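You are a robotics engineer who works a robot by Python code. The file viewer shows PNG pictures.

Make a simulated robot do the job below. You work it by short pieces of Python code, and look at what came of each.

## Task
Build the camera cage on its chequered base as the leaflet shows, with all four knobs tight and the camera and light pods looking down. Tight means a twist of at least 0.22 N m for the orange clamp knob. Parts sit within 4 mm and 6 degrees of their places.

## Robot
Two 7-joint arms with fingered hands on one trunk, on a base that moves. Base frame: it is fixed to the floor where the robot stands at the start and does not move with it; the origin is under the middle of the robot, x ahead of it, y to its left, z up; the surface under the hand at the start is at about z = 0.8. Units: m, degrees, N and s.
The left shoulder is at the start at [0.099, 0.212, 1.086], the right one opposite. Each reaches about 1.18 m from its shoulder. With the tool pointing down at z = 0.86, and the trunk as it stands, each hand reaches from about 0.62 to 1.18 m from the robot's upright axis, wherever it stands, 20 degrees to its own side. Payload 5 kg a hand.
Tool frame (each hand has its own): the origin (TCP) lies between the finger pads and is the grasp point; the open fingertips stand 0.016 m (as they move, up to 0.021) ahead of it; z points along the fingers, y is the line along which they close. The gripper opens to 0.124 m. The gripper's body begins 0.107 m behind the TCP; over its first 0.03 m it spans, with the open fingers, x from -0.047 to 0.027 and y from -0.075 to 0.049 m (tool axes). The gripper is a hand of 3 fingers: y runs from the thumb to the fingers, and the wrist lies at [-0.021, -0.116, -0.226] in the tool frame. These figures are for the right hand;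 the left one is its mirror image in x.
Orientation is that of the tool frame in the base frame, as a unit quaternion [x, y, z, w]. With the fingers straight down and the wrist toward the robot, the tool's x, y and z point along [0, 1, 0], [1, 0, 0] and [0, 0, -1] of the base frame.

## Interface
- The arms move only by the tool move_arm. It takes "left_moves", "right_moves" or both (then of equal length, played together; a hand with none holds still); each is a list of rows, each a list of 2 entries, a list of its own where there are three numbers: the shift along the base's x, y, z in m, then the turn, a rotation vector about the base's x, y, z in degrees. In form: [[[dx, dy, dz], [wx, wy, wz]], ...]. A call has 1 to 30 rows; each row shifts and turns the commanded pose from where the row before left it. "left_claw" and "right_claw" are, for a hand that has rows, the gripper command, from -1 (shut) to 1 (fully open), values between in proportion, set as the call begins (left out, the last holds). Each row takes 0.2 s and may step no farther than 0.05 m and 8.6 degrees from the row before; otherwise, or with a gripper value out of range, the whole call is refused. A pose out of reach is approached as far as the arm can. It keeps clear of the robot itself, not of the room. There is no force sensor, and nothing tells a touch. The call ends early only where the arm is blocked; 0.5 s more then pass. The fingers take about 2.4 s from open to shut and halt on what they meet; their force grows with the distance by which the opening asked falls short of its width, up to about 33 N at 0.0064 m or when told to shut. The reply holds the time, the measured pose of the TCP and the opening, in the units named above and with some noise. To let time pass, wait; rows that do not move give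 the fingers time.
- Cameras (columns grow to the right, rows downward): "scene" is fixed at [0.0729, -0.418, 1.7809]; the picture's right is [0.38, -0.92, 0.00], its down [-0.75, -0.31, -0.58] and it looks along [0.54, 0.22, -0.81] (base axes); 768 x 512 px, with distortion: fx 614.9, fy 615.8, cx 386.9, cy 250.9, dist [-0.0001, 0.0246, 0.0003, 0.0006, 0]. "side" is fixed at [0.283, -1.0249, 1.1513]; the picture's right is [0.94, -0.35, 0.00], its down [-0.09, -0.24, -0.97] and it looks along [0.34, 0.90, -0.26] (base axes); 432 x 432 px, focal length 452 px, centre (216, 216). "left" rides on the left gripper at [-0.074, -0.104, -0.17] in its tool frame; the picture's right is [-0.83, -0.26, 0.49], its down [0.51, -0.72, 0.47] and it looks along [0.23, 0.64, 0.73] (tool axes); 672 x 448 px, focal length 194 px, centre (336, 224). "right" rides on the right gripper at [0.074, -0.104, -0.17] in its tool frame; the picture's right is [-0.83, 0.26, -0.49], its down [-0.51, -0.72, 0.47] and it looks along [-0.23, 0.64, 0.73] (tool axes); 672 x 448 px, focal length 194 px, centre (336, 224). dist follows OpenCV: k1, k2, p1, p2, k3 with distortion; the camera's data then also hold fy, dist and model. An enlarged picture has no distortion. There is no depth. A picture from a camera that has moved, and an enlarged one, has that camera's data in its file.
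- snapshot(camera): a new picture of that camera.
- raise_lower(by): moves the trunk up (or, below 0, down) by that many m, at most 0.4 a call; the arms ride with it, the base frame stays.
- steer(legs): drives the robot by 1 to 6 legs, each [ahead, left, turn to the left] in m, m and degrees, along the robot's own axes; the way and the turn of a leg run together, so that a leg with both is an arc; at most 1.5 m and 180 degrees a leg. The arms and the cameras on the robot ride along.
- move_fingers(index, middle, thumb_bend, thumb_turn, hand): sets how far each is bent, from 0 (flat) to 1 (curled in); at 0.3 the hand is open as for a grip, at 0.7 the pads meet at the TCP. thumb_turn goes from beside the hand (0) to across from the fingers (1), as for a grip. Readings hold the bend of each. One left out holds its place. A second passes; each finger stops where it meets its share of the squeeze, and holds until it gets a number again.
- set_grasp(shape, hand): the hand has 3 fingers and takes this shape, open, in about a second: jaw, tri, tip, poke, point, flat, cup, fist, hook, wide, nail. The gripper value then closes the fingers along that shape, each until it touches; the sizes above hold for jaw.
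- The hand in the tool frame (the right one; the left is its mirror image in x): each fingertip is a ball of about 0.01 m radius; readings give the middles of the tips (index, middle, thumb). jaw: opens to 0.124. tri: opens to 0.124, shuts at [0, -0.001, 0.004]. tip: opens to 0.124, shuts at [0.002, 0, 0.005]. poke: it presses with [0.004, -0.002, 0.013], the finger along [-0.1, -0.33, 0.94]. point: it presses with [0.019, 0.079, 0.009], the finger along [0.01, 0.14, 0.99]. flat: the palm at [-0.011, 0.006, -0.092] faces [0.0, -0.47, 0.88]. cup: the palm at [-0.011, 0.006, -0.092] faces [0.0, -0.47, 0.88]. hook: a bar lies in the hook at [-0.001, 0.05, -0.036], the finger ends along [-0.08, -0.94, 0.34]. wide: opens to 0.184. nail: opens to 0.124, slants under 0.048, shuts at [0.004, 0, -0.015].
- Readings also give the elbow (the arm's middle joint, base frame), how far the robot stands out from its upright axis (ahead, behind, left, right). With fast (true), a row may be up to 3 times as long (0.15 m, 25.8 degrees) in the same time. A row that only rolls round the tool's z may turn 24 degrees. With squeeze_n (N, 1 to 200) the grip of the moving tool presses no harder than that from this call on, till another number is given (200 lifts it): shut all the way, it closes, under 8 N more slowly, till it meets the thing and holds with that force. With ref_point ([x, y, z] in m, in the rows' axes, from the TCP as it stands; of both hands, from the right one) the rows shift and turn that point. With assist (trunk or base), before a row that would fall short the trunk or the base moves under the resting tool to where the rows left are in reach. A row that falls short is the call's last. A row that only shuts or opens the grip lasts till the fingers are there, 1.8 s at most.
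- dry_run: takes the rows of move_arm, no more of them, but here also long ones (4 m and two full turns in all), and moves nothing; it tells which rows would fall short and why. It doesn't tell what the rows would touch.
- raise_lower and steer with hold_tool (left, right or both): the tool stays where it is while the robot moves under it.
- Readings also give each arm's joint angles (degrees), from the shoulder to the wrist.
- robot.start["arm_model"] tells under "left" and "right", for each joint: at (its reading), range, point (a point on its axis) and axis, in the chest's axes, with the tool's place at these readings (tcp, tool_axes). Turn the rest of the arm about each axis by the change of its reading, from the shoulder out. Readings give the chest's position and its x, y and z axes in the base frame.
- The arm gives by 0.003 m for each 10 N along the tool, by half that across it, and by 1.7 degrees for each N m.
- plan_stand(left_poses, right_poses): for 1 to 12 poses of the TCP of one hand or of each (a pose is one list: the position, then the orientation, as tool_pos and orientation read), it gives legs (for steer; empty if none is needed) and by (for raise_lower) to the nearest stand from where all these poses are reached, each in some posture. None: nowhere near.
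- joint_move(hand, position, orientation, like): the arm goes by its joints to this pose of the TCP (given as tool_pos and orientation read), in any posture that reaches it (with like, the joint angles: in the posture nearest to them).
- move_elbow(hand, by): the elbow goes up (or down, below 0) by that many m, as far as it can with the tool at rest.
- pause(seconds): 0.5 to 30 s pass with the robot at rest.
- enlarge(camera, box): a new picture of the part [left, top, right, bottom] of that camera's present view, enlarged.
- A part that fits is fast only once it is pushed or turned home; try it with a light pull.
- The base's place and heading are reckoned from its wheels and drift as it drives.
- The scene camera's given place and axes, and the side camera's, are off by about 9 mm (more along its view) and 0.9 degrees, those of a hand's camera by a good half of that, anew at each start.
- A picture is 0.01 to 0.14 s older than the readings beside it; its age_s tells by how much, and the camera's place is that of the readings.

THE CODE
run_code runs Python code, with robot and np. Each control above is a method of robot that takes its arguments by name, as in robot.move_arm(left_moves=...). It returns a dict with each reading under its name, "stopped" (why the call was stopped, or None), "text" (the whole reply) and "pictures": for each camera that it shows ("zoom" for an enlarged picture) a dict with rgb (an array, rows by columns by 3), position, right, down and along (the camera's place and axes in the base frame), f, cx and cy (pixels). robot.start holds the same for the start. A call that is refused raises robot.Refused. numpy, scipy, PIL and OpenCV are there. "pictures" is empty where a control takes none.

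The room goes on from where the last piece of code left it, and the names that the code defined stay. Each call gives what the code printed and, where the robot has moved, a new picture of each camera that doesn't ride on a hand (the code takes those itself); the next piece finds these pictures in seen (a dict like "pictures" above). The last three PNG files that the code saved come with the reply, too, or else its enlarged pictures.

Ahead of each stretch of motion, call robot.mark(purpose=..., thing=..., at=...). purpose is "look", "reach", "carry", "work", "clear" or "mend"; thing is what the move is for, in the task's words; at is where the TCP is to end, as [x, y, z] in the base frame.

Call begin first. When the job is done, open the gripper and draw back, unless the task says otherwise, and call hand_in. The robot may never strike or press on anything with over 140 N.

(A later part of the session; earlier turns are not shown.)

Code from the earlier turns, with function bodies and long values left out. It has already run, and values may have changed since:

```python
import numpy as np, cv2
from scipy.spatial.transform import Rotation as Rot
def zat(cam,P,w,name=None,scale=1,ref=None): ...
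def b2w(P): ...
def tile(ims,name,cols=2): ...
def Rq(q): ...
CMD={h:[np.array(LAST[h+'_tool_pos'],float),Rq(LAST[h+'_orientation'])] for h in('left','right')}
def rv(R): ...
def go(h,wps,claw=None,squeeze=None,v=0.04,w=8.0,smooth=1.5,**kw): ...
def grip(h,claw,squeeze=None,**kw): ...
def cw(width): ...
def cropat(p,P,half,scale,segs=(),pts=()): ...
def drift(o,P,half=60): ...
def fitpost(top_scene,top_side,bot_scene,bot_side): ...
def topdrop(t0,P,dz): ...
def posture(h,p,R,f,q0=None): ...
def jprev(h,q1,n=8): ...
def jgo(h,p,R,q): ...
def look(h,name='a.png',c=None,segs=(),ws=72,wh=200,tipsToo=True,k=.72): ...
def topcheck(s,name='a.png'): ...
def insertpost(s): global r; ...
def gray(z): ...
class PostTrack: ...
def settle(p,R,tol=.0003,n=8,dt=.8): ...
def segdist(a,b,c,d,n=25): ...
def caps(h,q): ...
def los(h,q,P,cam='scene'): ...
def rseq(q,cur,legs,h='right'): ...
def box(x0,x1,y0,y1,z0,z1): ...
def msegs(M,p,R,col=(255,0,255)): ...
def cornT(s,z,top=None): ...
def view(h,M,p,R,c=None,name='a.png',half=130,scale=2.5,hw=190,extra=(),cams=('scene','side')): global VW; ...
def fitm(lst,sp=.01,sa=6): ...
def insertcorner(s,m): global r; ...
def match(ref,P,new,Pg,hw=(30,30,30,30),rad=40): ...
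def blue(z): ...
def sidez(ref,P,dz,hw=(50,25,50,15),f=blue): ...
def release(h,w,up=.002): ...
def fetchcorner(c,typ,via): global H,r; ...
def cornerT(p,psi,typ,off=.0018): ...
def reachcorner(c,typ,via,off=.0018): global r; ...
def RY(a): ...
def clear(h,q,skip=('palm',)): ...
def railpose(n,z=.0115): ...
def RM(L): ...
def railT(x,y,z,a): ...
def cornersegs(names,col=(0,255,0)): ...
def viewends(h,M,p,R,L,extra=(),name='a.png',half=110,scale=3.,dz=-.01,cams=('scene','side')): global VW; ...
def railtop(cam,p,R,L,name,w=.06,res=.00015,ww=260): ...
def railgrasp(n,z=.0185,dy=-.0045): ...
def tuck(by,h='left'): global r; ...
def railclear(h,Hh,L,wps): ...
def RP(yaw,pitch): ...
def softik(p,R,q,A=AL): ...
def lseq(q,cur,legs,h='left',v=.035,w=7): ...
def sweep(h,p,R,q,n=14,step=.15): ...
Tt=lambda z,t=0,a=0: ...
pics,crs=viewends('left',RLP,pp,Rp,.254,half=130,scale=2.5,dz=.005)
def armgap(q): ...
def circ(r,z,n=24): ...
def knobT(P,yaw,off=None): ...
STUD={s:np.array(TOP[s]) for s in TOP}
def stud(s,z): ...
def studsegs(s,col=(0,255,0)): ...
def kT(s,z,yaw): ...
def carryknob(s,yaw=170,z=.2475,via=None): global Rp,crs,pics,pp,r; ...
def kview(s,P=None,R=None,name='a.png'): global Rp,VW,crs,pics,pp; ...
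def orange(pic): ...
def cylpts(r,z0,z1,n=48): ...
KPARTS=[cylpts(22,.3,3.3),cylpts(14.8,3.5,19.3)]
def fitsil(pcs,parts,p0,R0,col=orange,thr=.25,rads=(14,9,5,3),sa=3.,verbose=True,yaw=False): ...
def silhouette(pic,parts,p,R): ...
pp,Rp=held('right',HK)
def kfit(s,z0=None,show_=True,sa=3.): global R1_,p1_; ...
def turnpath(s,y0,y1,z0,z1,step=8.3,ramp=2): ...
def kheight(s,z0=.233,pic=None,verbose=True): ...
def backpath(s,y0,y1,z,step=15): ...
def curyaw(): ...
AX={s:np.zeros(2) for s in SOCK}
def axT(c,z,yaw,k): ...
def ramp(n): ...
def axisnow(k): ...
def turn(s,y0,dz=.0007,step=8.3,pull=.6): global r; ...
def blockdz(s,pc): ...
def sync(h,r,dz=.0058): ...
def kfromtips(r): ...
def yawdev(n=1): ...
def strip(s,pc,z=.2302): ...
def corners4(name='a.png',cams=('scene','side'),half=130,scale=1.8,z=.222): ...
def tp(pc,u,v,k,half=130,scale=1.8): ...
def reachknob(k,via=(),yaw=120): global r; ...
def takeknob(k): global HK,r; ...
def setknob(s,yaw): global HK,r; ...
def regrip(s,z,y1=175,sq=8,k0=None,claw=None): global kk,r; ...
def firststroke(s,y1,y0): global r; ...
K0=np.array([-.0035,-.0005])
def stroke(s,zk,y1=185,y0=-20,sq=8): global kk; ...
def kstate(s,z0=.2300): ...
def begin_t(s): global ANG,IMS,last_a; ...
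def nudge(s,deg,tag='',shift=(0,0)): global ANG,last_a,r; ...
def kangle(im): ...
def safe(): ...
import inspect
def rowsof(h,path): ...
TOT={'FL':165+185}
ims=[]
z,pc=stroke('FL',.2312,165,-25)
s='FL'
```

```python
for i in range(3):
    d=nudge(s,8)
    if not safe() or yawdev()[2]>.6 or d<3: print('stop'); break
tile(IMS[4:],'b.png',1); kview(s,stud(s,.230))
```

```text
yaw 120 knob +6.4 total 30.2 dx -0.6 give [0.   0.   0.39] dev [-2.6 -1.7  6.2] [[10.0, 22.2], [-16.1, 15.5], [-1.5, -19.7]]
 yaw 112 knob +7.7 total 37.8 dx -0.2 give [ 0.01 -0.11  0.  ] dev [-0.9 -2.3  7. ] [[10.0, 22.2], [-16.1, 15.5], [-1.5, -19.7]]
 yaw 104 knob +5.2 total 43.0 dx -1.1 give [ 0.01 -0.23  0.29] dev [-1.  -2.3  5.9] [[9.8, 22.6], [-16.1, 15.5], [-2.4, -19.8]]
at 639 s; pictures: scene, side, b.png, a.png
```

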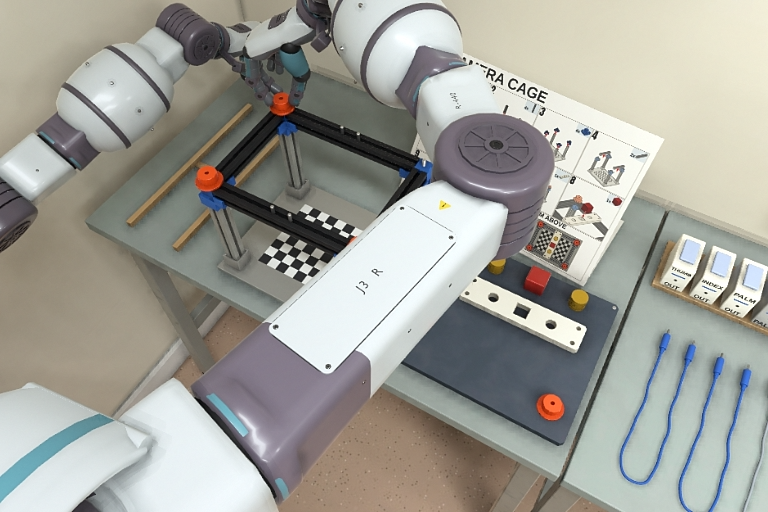

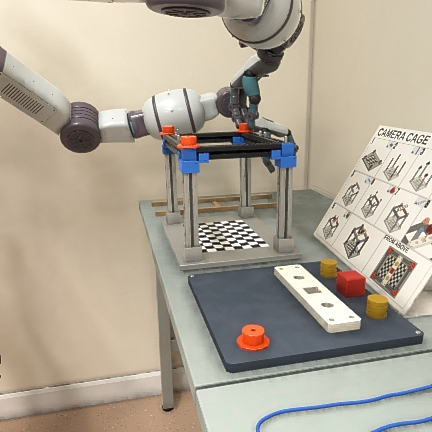

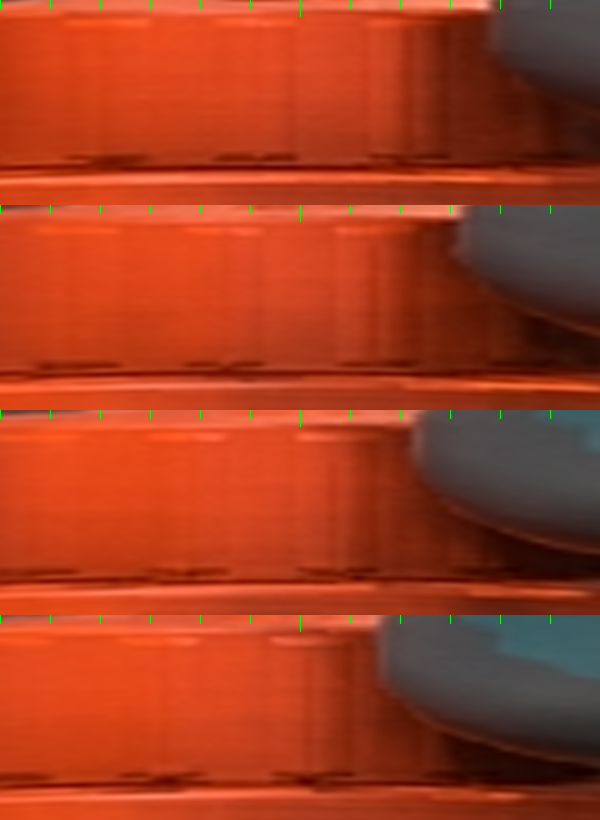

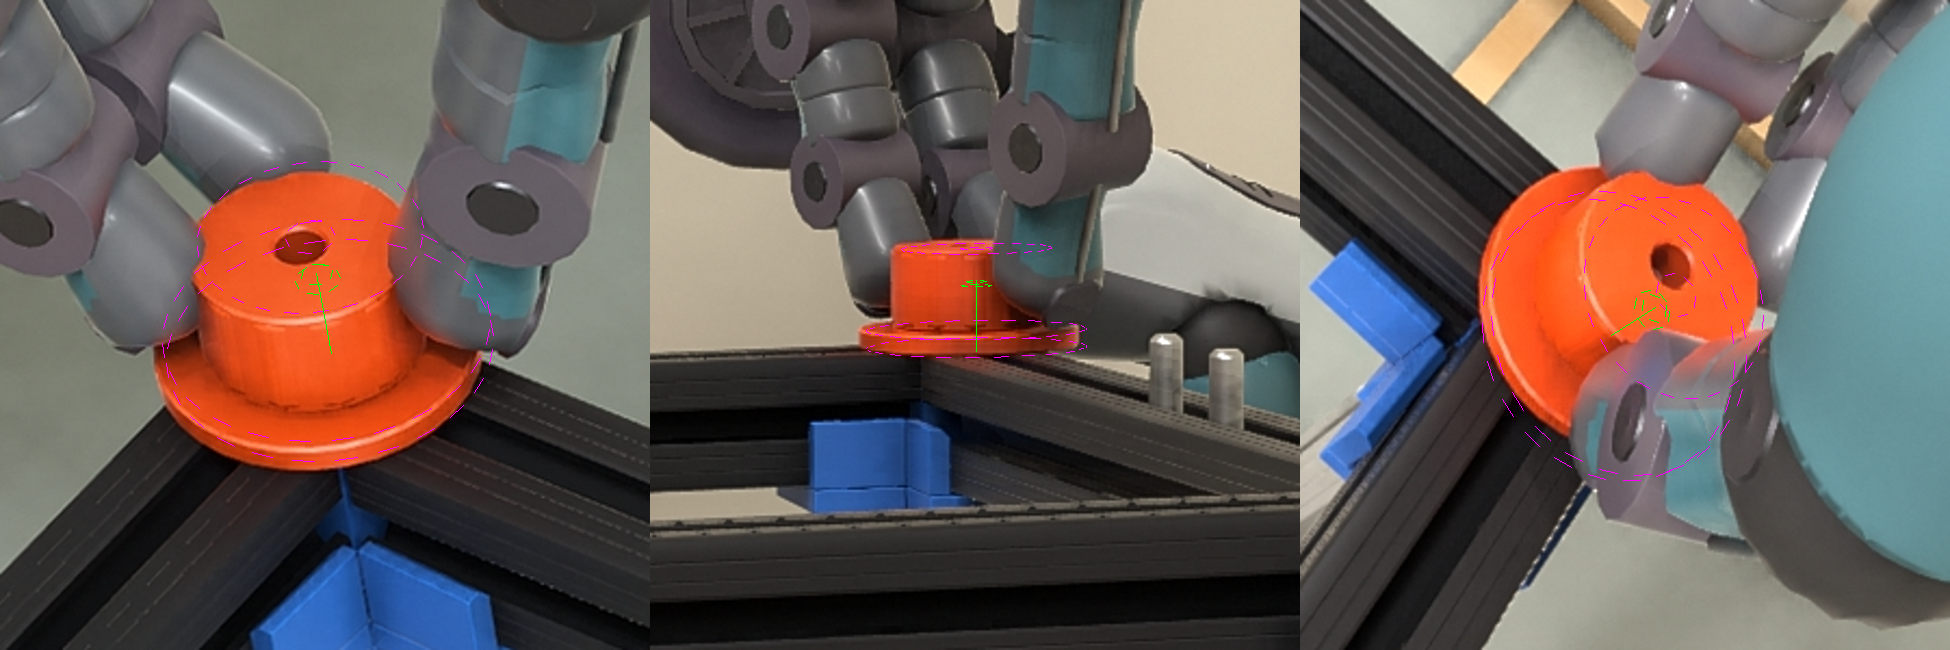

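```python
for i in range(2):
    d=nudge(s,8,shift=(.0007,.0003))
    if not safe() or yawdev()[2]>.6 or d<3: print('stop'); break
tile(IMS[6:],'b.png',1); kview(s,stud(s,.230))
```

```text
yaw 96 knob +2.7 total 45.7 dx -1.5 give [-0.   -0.11  0.38] dev [-1.2 -2.2  6.4] [[8.9, 21.9], [-15.5, 14.3], [-2.0, -20.1]]
stop
at 640 s; pictures: scene, side, b.png, a.png
```

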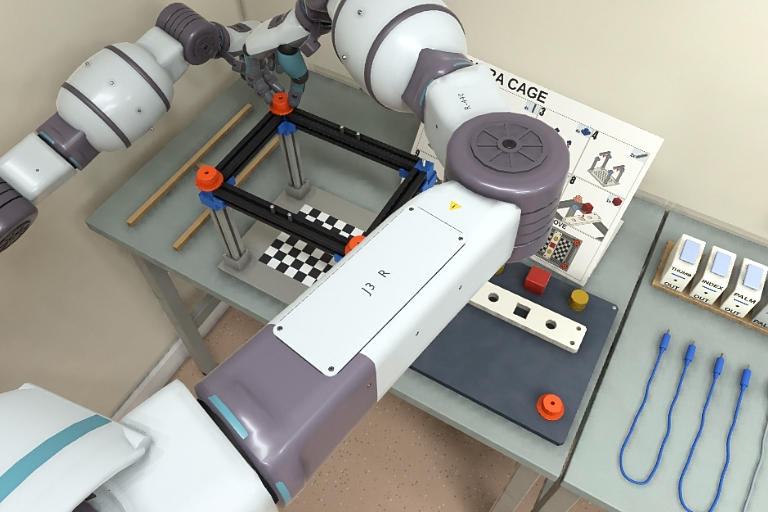

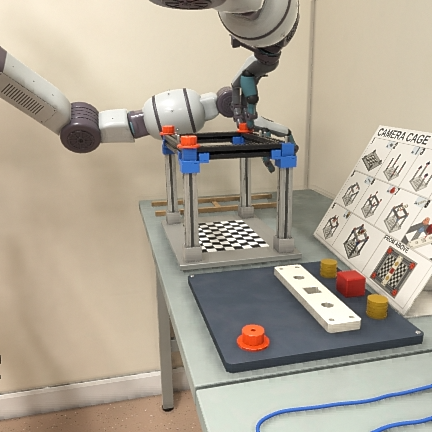

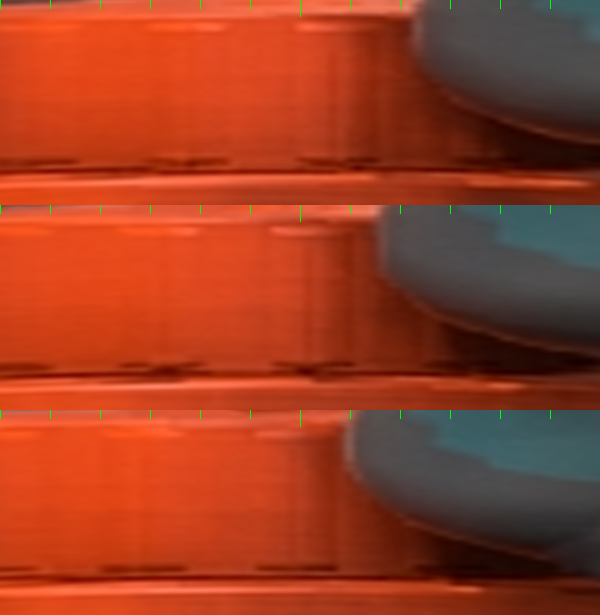

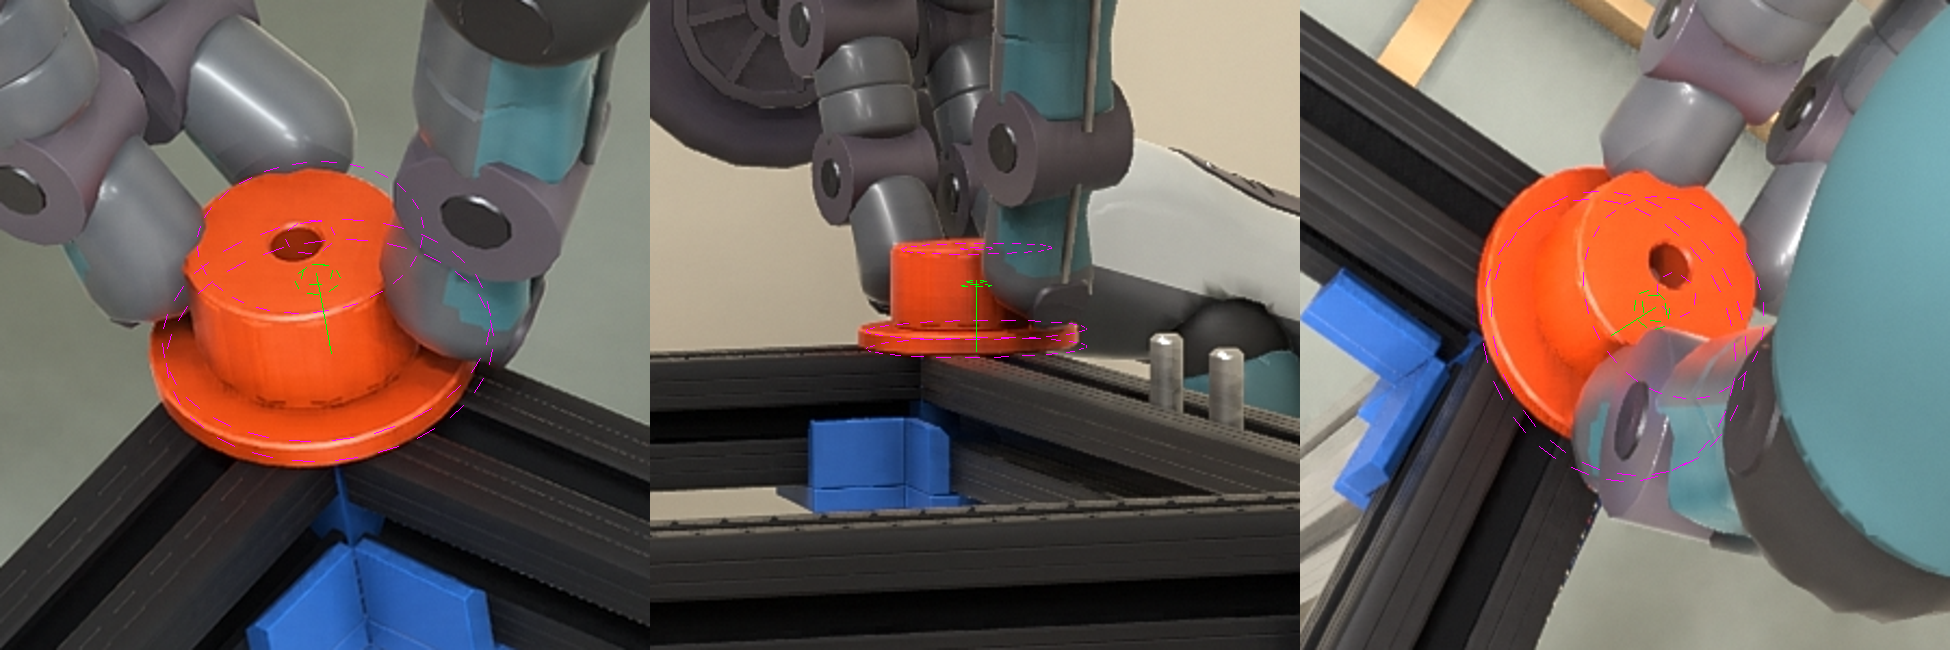

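```python
r=grip('right',cw(.011),squeeze=28,quiet=True); print(r['right_fingertips'])
for i in range(2):
    d=nudge(s,7,shift=(.0005,0))
    if not safe() or yawdev()[2]>.7: print('stop'); break
tile(IMS[8:],'b.png',1); kview(s,stud(s,.230))
```

```text
[[0.0089, 0.0219, 0.0046], [-0.0149, 0.0126, 0.0028], [-0.0001, -0.02, 0.0033]]
 yaw 89 knob +7.0 total 52.7 dx -2.4 give [ 0.34 -0.02  0.62] dev [-1.7 -1.9  6.4] [[8.9, 21.9], [-14.9, 12.6], [-0.1, -20.1]]
 yaw 82 knob +6.2 total 58.9 dx -1.5 give [ 0.21 -0.14  0.48] dev [-1.5 -1.7  6.1] [[7.8, 23.9], [-14.9, 12.6], [-0.1, -20.1]]
at 643 s; pictures: scene, side, b.png, a.png
```

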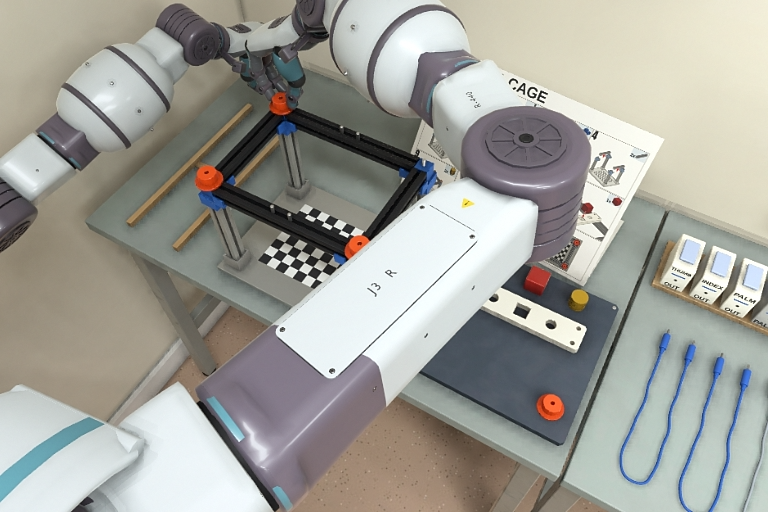

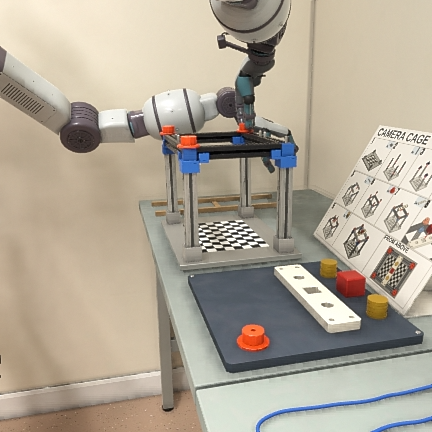

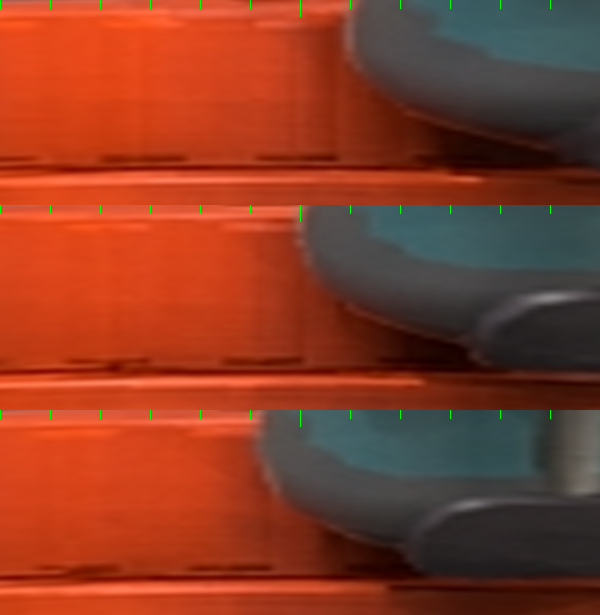

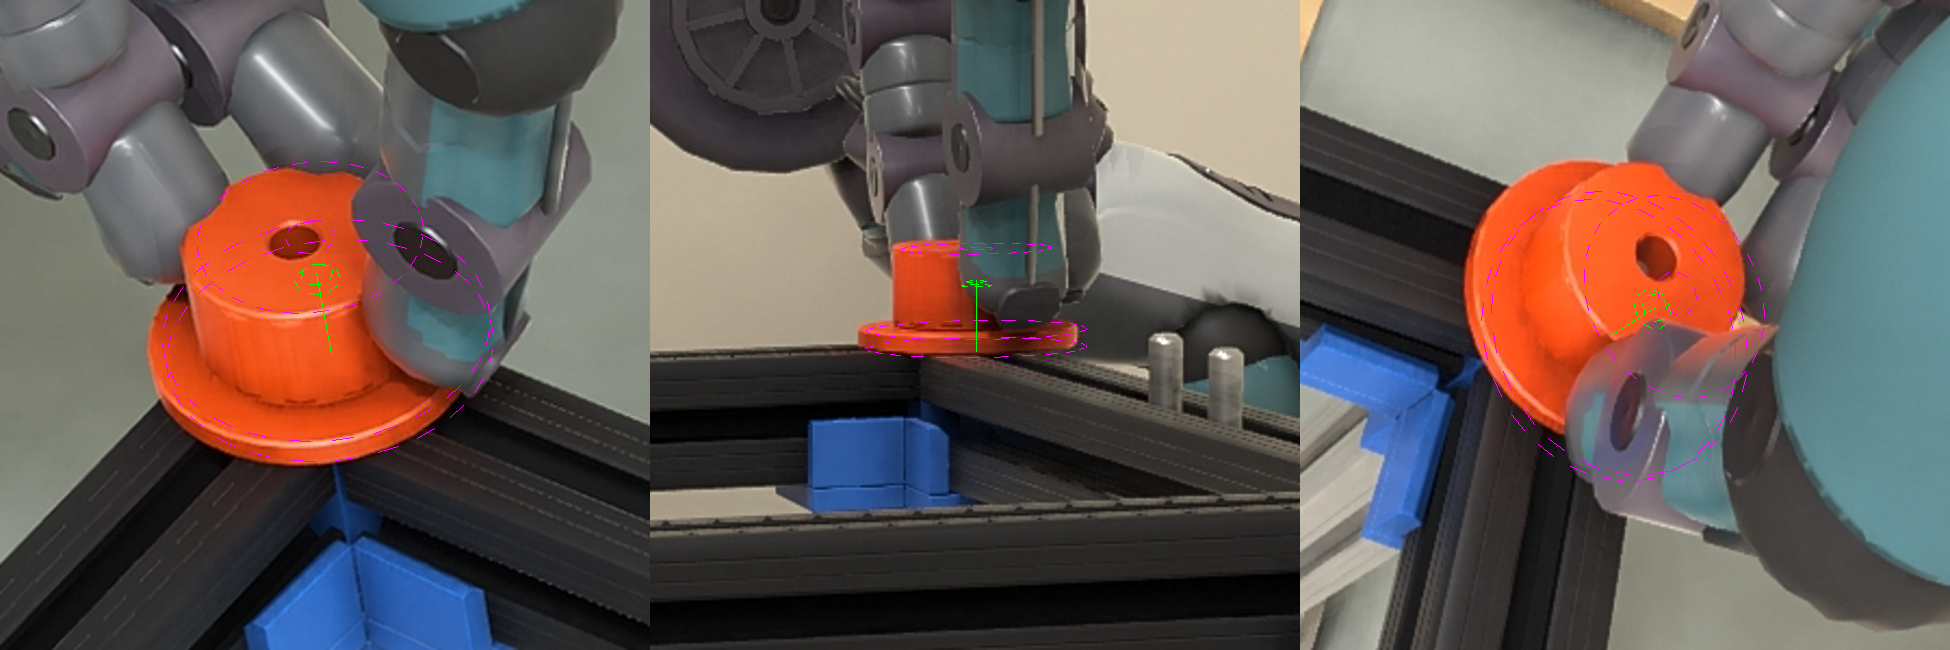

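```python
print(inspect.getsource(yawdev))
def meanpose(n=12):
    Q=[];P=[]
    for i in range(n):
        x=robot.snapshot(camera='side'); Q.append(x['right_orientation']); P.append(x['right_tool_pos'])
    Q=np.array(Q); Rm=Rot.from_quat(Q).mean().as_matrix(); a=[np.degrees(rv(Rq(q)@CMD['right'][1].T))[2] for q in Q]
    print('give',np.round(np.degrees(rv(Rm@CMD['right'][1].T)),2),'sd',round(np.std(a),2),'dev',np.round((np.mean(P,0)-CMD['right'][0])*1000,1),'t',x['t']); return Rm
Rm0=meanpose()
```

```text
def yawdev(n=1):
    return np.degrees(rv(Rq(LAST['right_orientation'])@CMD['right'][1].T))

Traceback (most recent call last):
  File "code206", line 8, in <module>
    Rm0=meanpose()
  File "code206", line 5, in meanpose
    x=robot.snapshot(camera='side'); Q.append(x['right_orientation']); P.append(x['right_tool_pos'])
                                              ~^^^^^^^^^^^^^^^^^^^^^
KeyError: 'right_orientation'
at 643 s; pictures: none, as the robot has not moved
```

```python
def meanpose(n=5):
    Q=[];P=[]
    for i in range(n):
        x=robot.pause(seconds=.5); Q.append(x['right_orientation']); P.append(x['right_tool_pos'])
    Q=np.array(Q); Rm=Rot.from_quat(Q).mean().as_matrix(); a=[np.degrees(rv(Rq(q)@CMD['right'][1].T))[2] for q in Q]
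    print('give',np.round(np.degrees(rv(Rm@CMD['right'][1].T)),2),np.round(a,2),'dev',np.round((np.mean(P,0)-CMD['right'][0])*1000,1),'t',x['t']); return Rm
Rm0=meanpose(4)
```

```text
give [ 0.39 -0.51  0.07] [0.01 0.14 0.14 0.01] dev [-0.3 -2.1  6.6] t 644.7
at 645 s; pictures: scene, side
```

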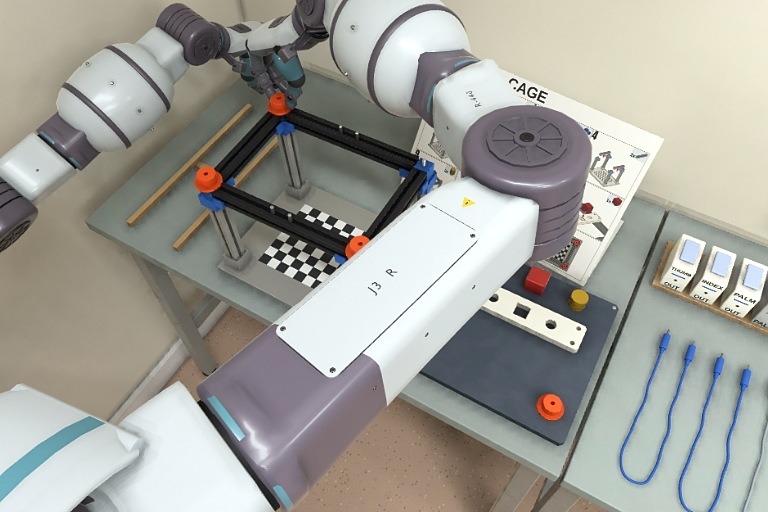

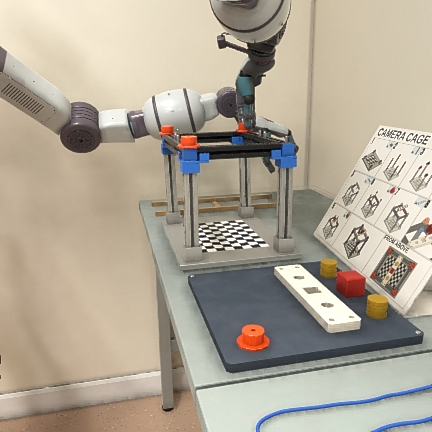

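```python
x=robot.pause(seconds=.5); print(x['right_fingertips'],x['right_grip_width'])
im=kstate(s); IMS.append(im); print(im.info); tile(IMS[-3:],'b.png',1); kview(s,stud(s,.230)); corners4('c.png')
```

```text
[[0.0052, 0.0225, 0.0049], [-0.0157, 0.0079, 0.0011], [0.0015, -0.0187, 0.0028]] 0.0163
{'dx': np.float64(-4.248111972069382)}
at 645 s; pictures: scene, side, b.png, a.png, c.png
```

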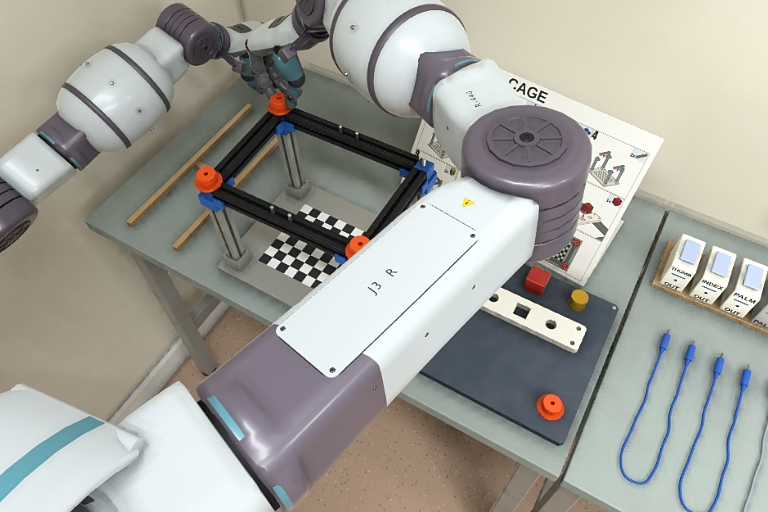

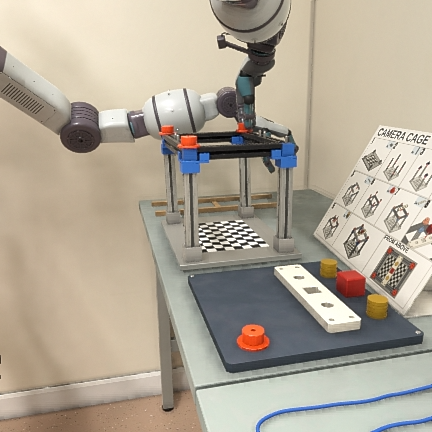

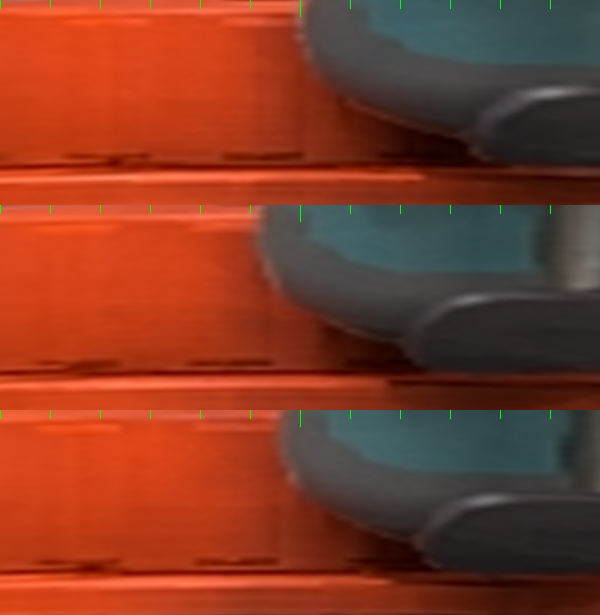

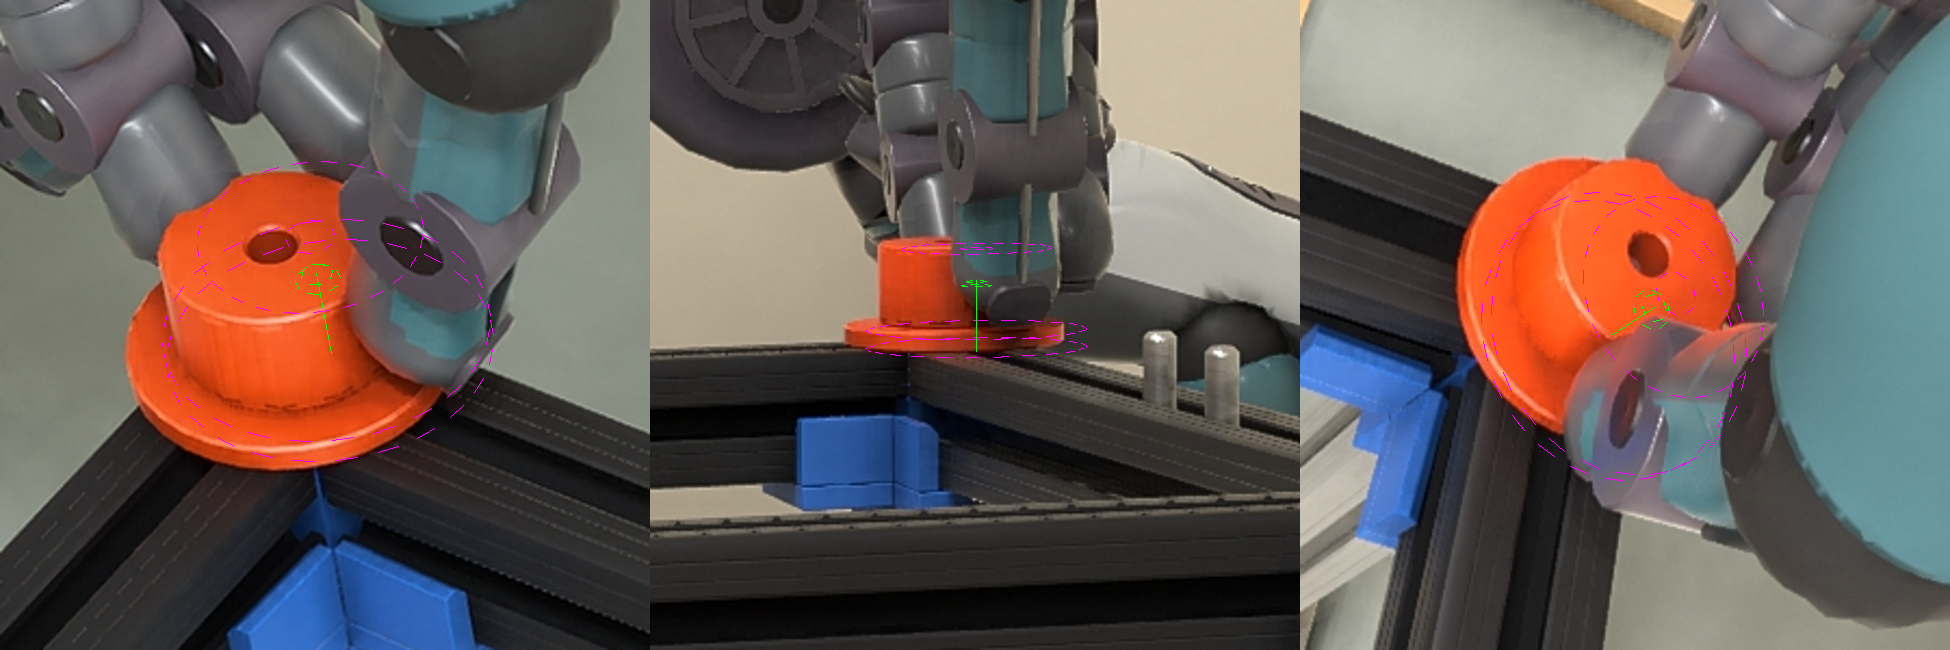

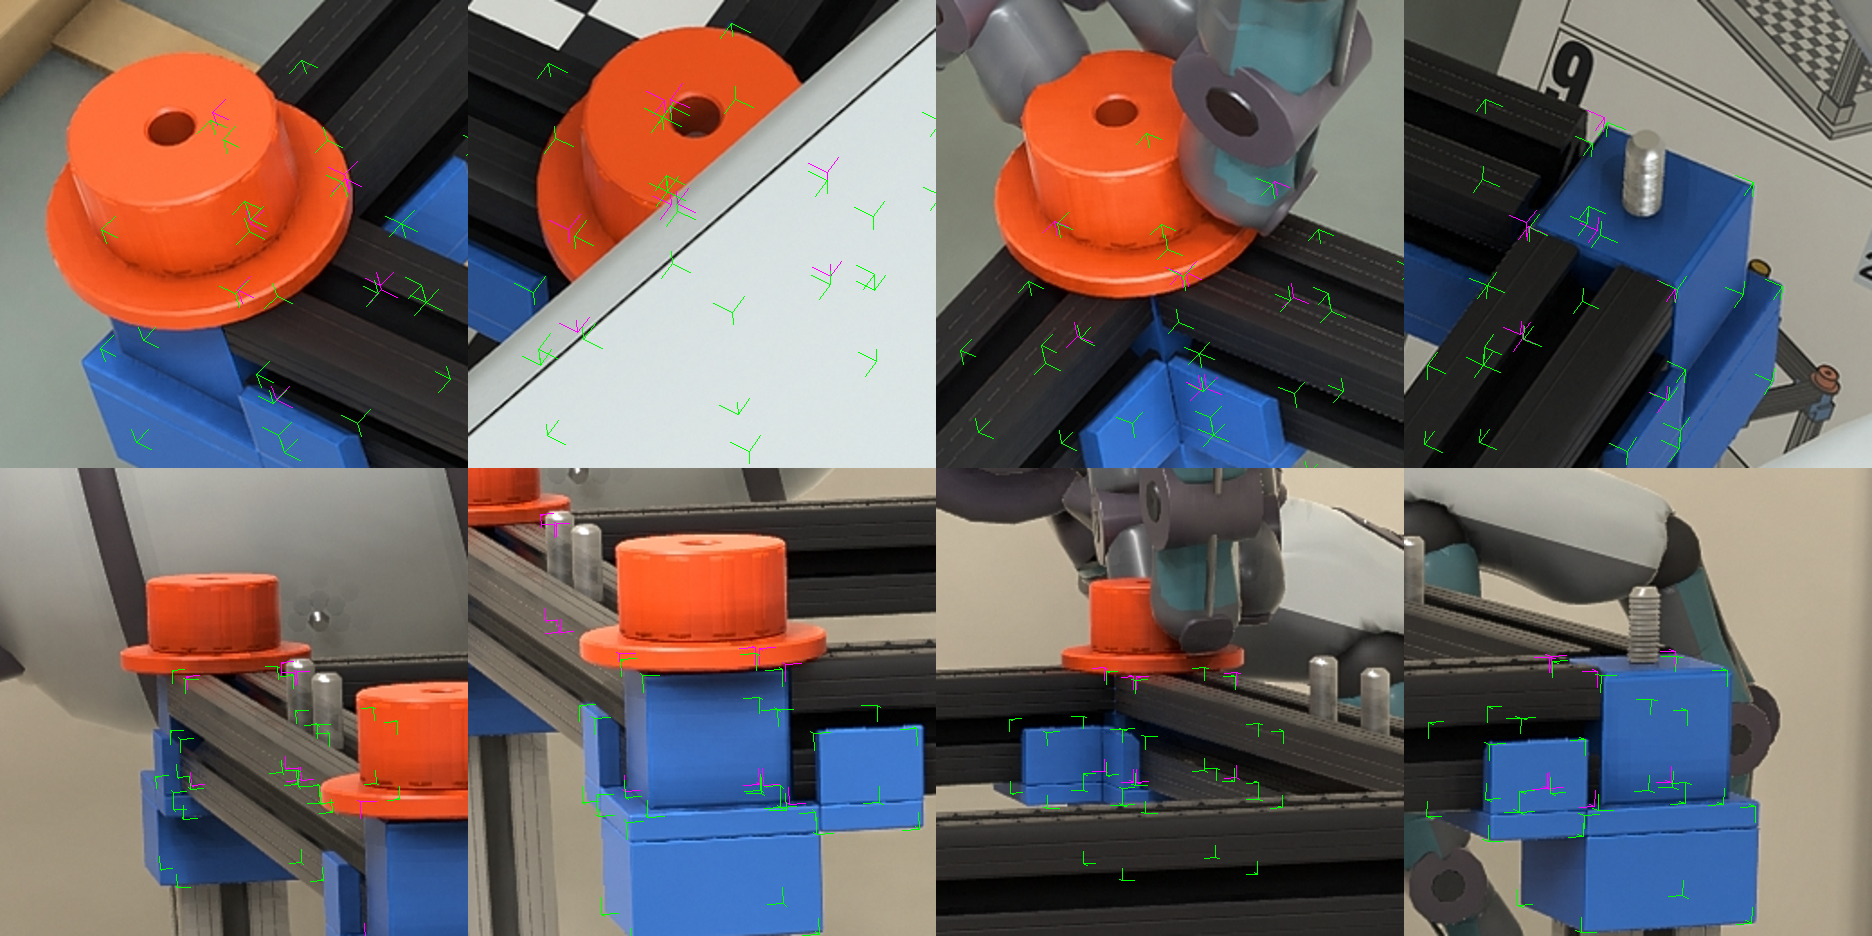

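```python
robot.mark(purpose='clear',thing='orange clamp knob',at=(CMD['right'][0]+[0,0,.004]).tolist())
r=go('right',[(CMD['right'][0]+[0,0,.004],None,.003,2.5)],claw=cw(.046),squeeze=8,smooth=.5); print(np.round(yawdev(),2))
kview(s,stud(s,.230)); corners4('c.png')
```

```text
right t 646.3 stop None pos_b [0.101  0.1407 0.2576] dev [-1.1 -1.   6.4] [ 0.3 -0.3 -0.1] w 0.0321 q [106.1, 26.0, -97.2, 80.8, 107.7, -48.9, -26.8] elb_b [-0.134 -0.348  0.533]
[ 0.31 -0.27 -0.1 ]
at 646 s; pictures: scene, side, a.png, c.png
```

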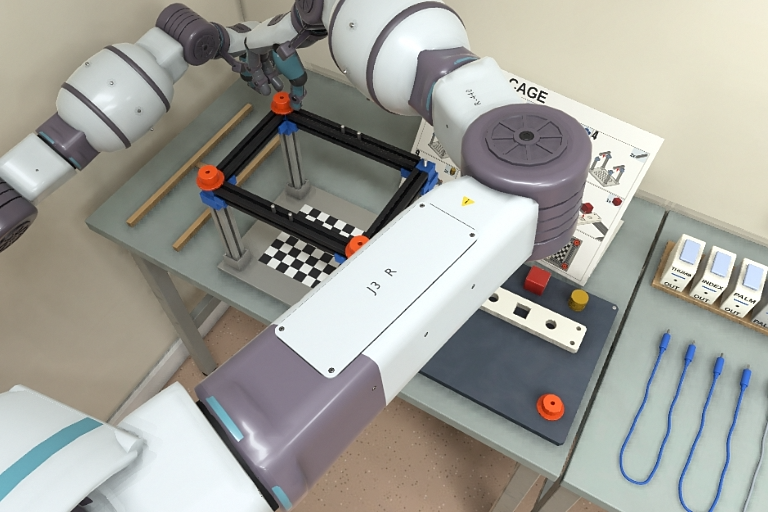

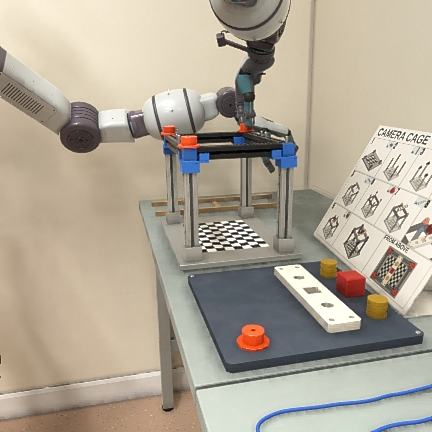

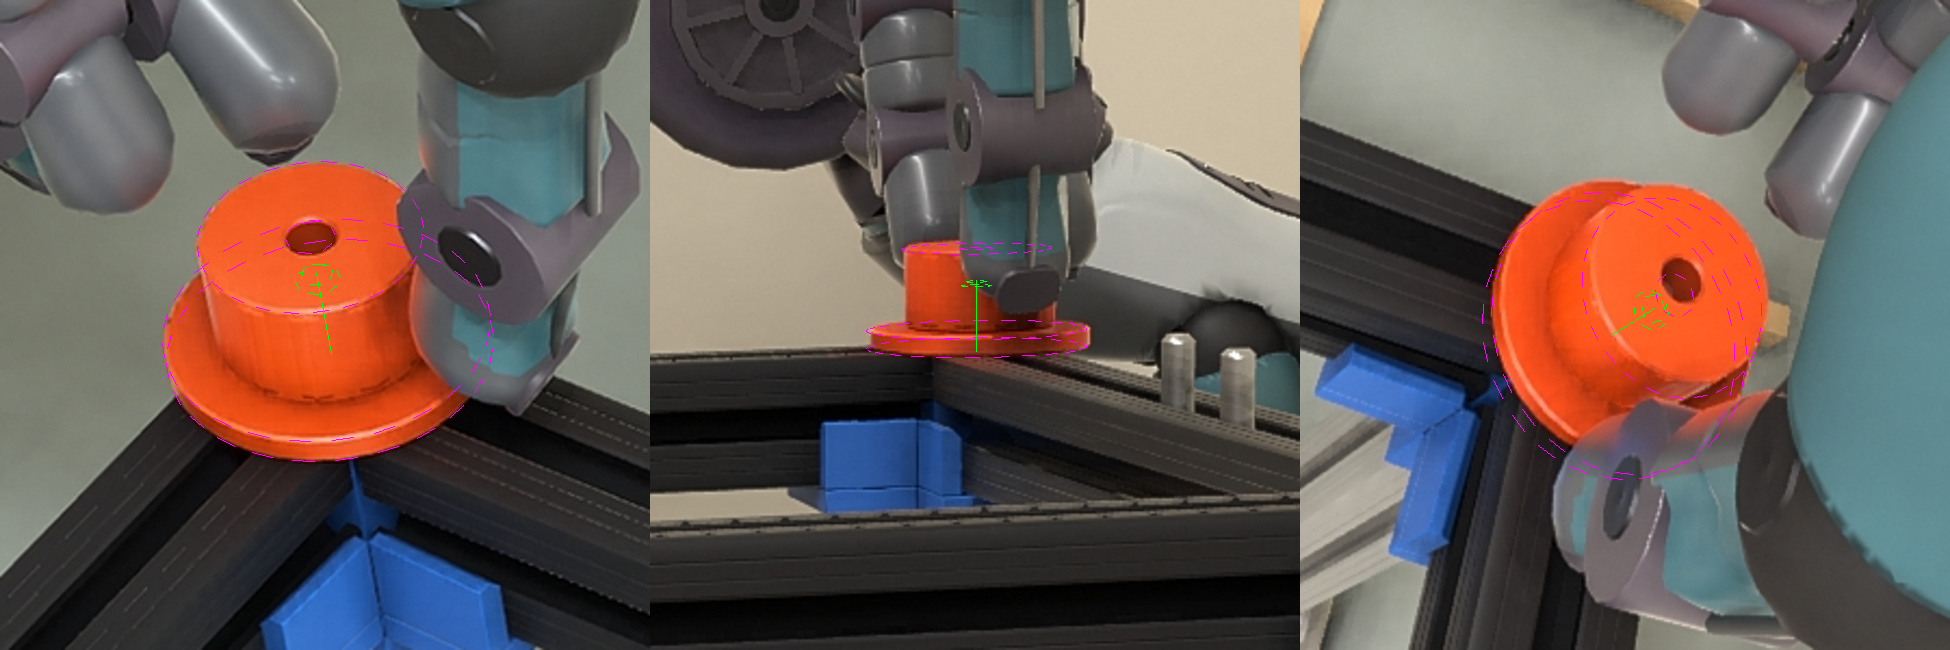

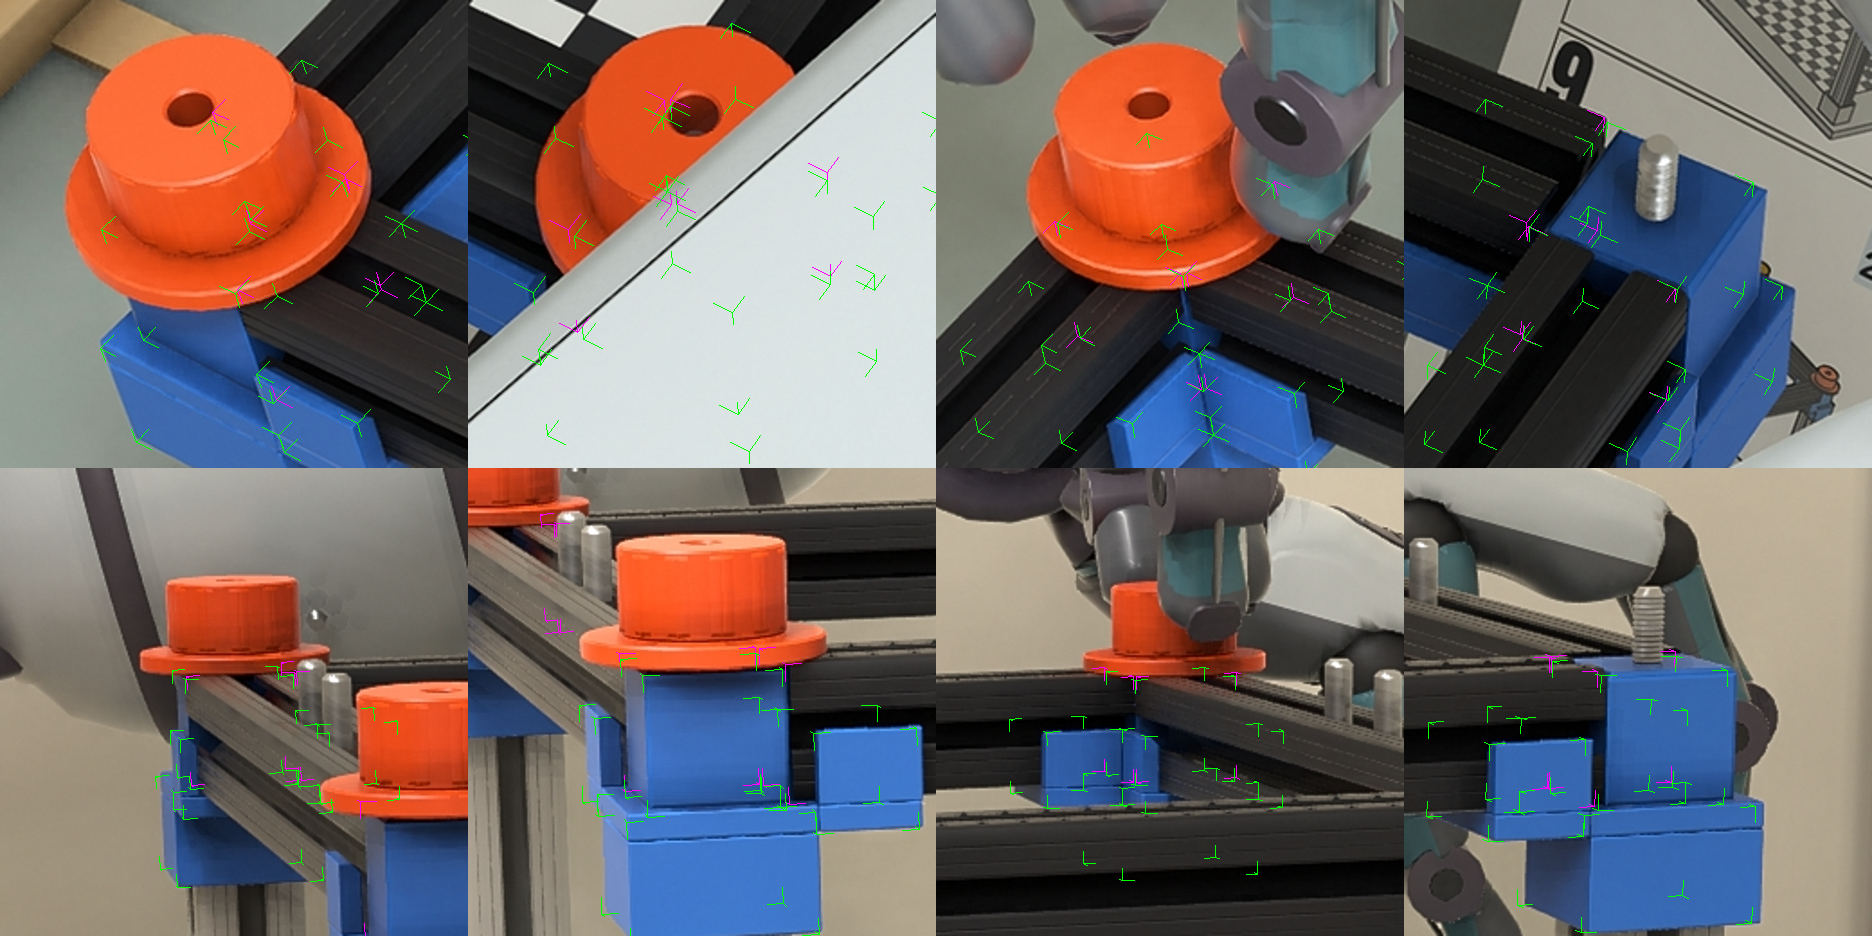

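```python
a,b,e=reachknob(4,[(b2w([.0,-.14,.32]),RY(105)),(b2w([-.06,-.33,.24]),RY(115))])
```

```text
k marg 34 err 0.000 [  84   73  -99   82  125  -74 -118] elb [ 0.2  -0.66  1.27] los palm 0.015 | palm 0.088
right t 652.9 stop None pos_b [-0.0792 -0.4816  0.0236] dev [ 0.8 -1.1  7. ] [ 0.3 -0.4 -0.4] w 0.0446 q [85.2, 73.3, -99.4, 82.3, 125.7, -73.8, -117.8] elb_b [-0.384 -0.656  0.464]
at 653 s; pictures: scene, side, a.png
```

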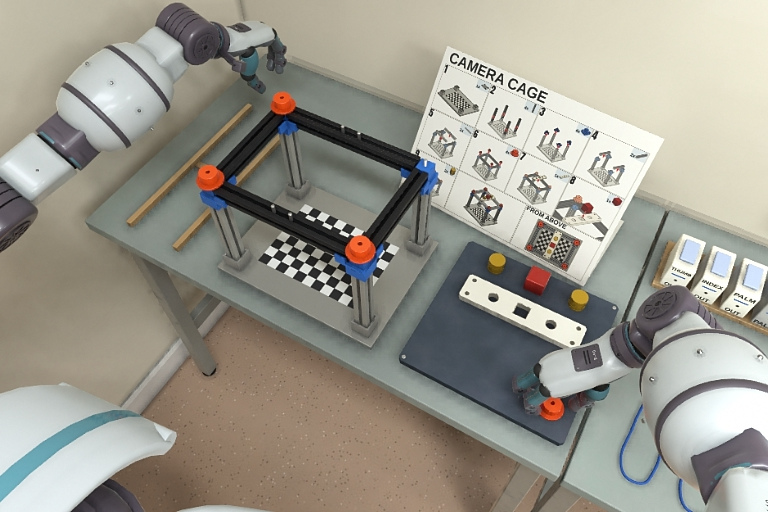

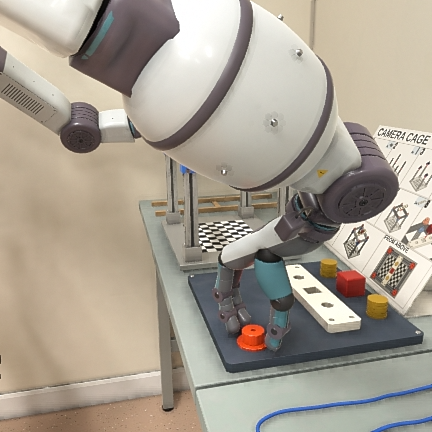

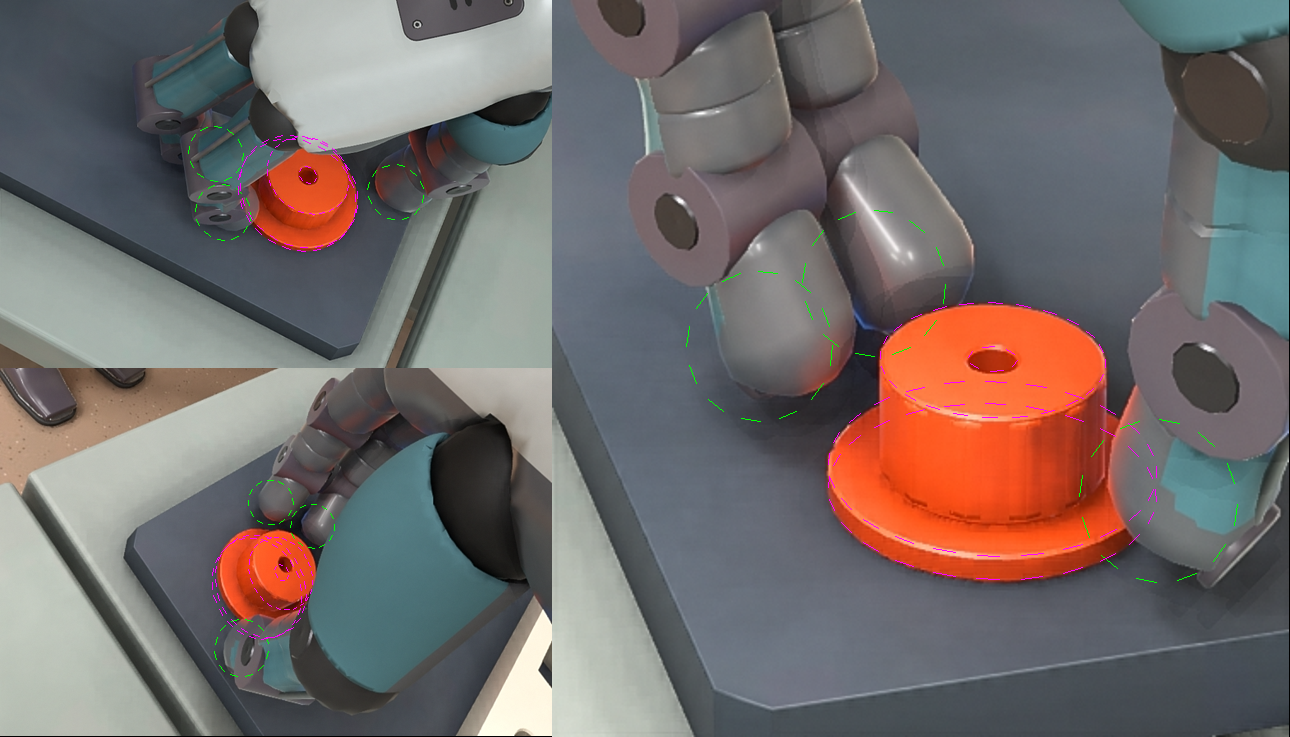

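```python
s='FR'
pc=zat('scene',stud(s,.238),128); cropat(pc,stud(s,.238),80,5,segs=studsegs(s))[0].save('c.png')
takeknob(4)
carryknob('FR',yaw=140,z=.2495,via=[(b2w([.02,-.30,.29]),RY(132))])
p1_,R1_=fitsil(pics[:2],KPARTS,pp,Rp,rads=(20,12,7,3),sa=2); kview(s,p1_,R1_)
```

```text
right t 654.2 stop None pos_b [-0.0795 -0.4819  0.0236] dev [ 0.5 -1.3  5.8] [ 0.3 -0.4 -0. ] w 0.0222 q [85.3, 73.4, -99.4, 82.4, 125.7, -73.8, -117.8] elb_b [-0.384 -0.654  0.461]
[[0.0082, 0.0183, 0.005], [-0.0146, 0.0177, 0.0042], [0.0002, -0.0256, 0.0035]] [-2.7 -2.4]
   FR marg 17 err 0.000 [ 103   38  -91   69  126  -95 -101] elb [ 0.43 -0.48  1.33] los palm 0.053 | palm 0.099
right t 658.6 stop None pos_b [ 0.0959 -0.1416  0.2719] dev [-1.1 -1.3  4. ] [ 0.3 -0.2  0.3] w 0.0198 q [103.4, 38.6, -90.6, 69.6, 125.7, -95.3, -101.2] elb_b [-0.17  -0.446  0.517]
[[0.0087, 0.0172, 0.0052], [-0.0159, 0.0192, 0.0045], [0.0001, -0.0229, 0.004]]
at [ 0.1009 -0.1401  0.2496] shift [ 0.5 -0.4  0.1] tilt_b [-1.5 -1.5] n [np.int64(36), np.int64(20)] med 0.28
at 659 s; pictures: scene, side, c.png, a.png
```

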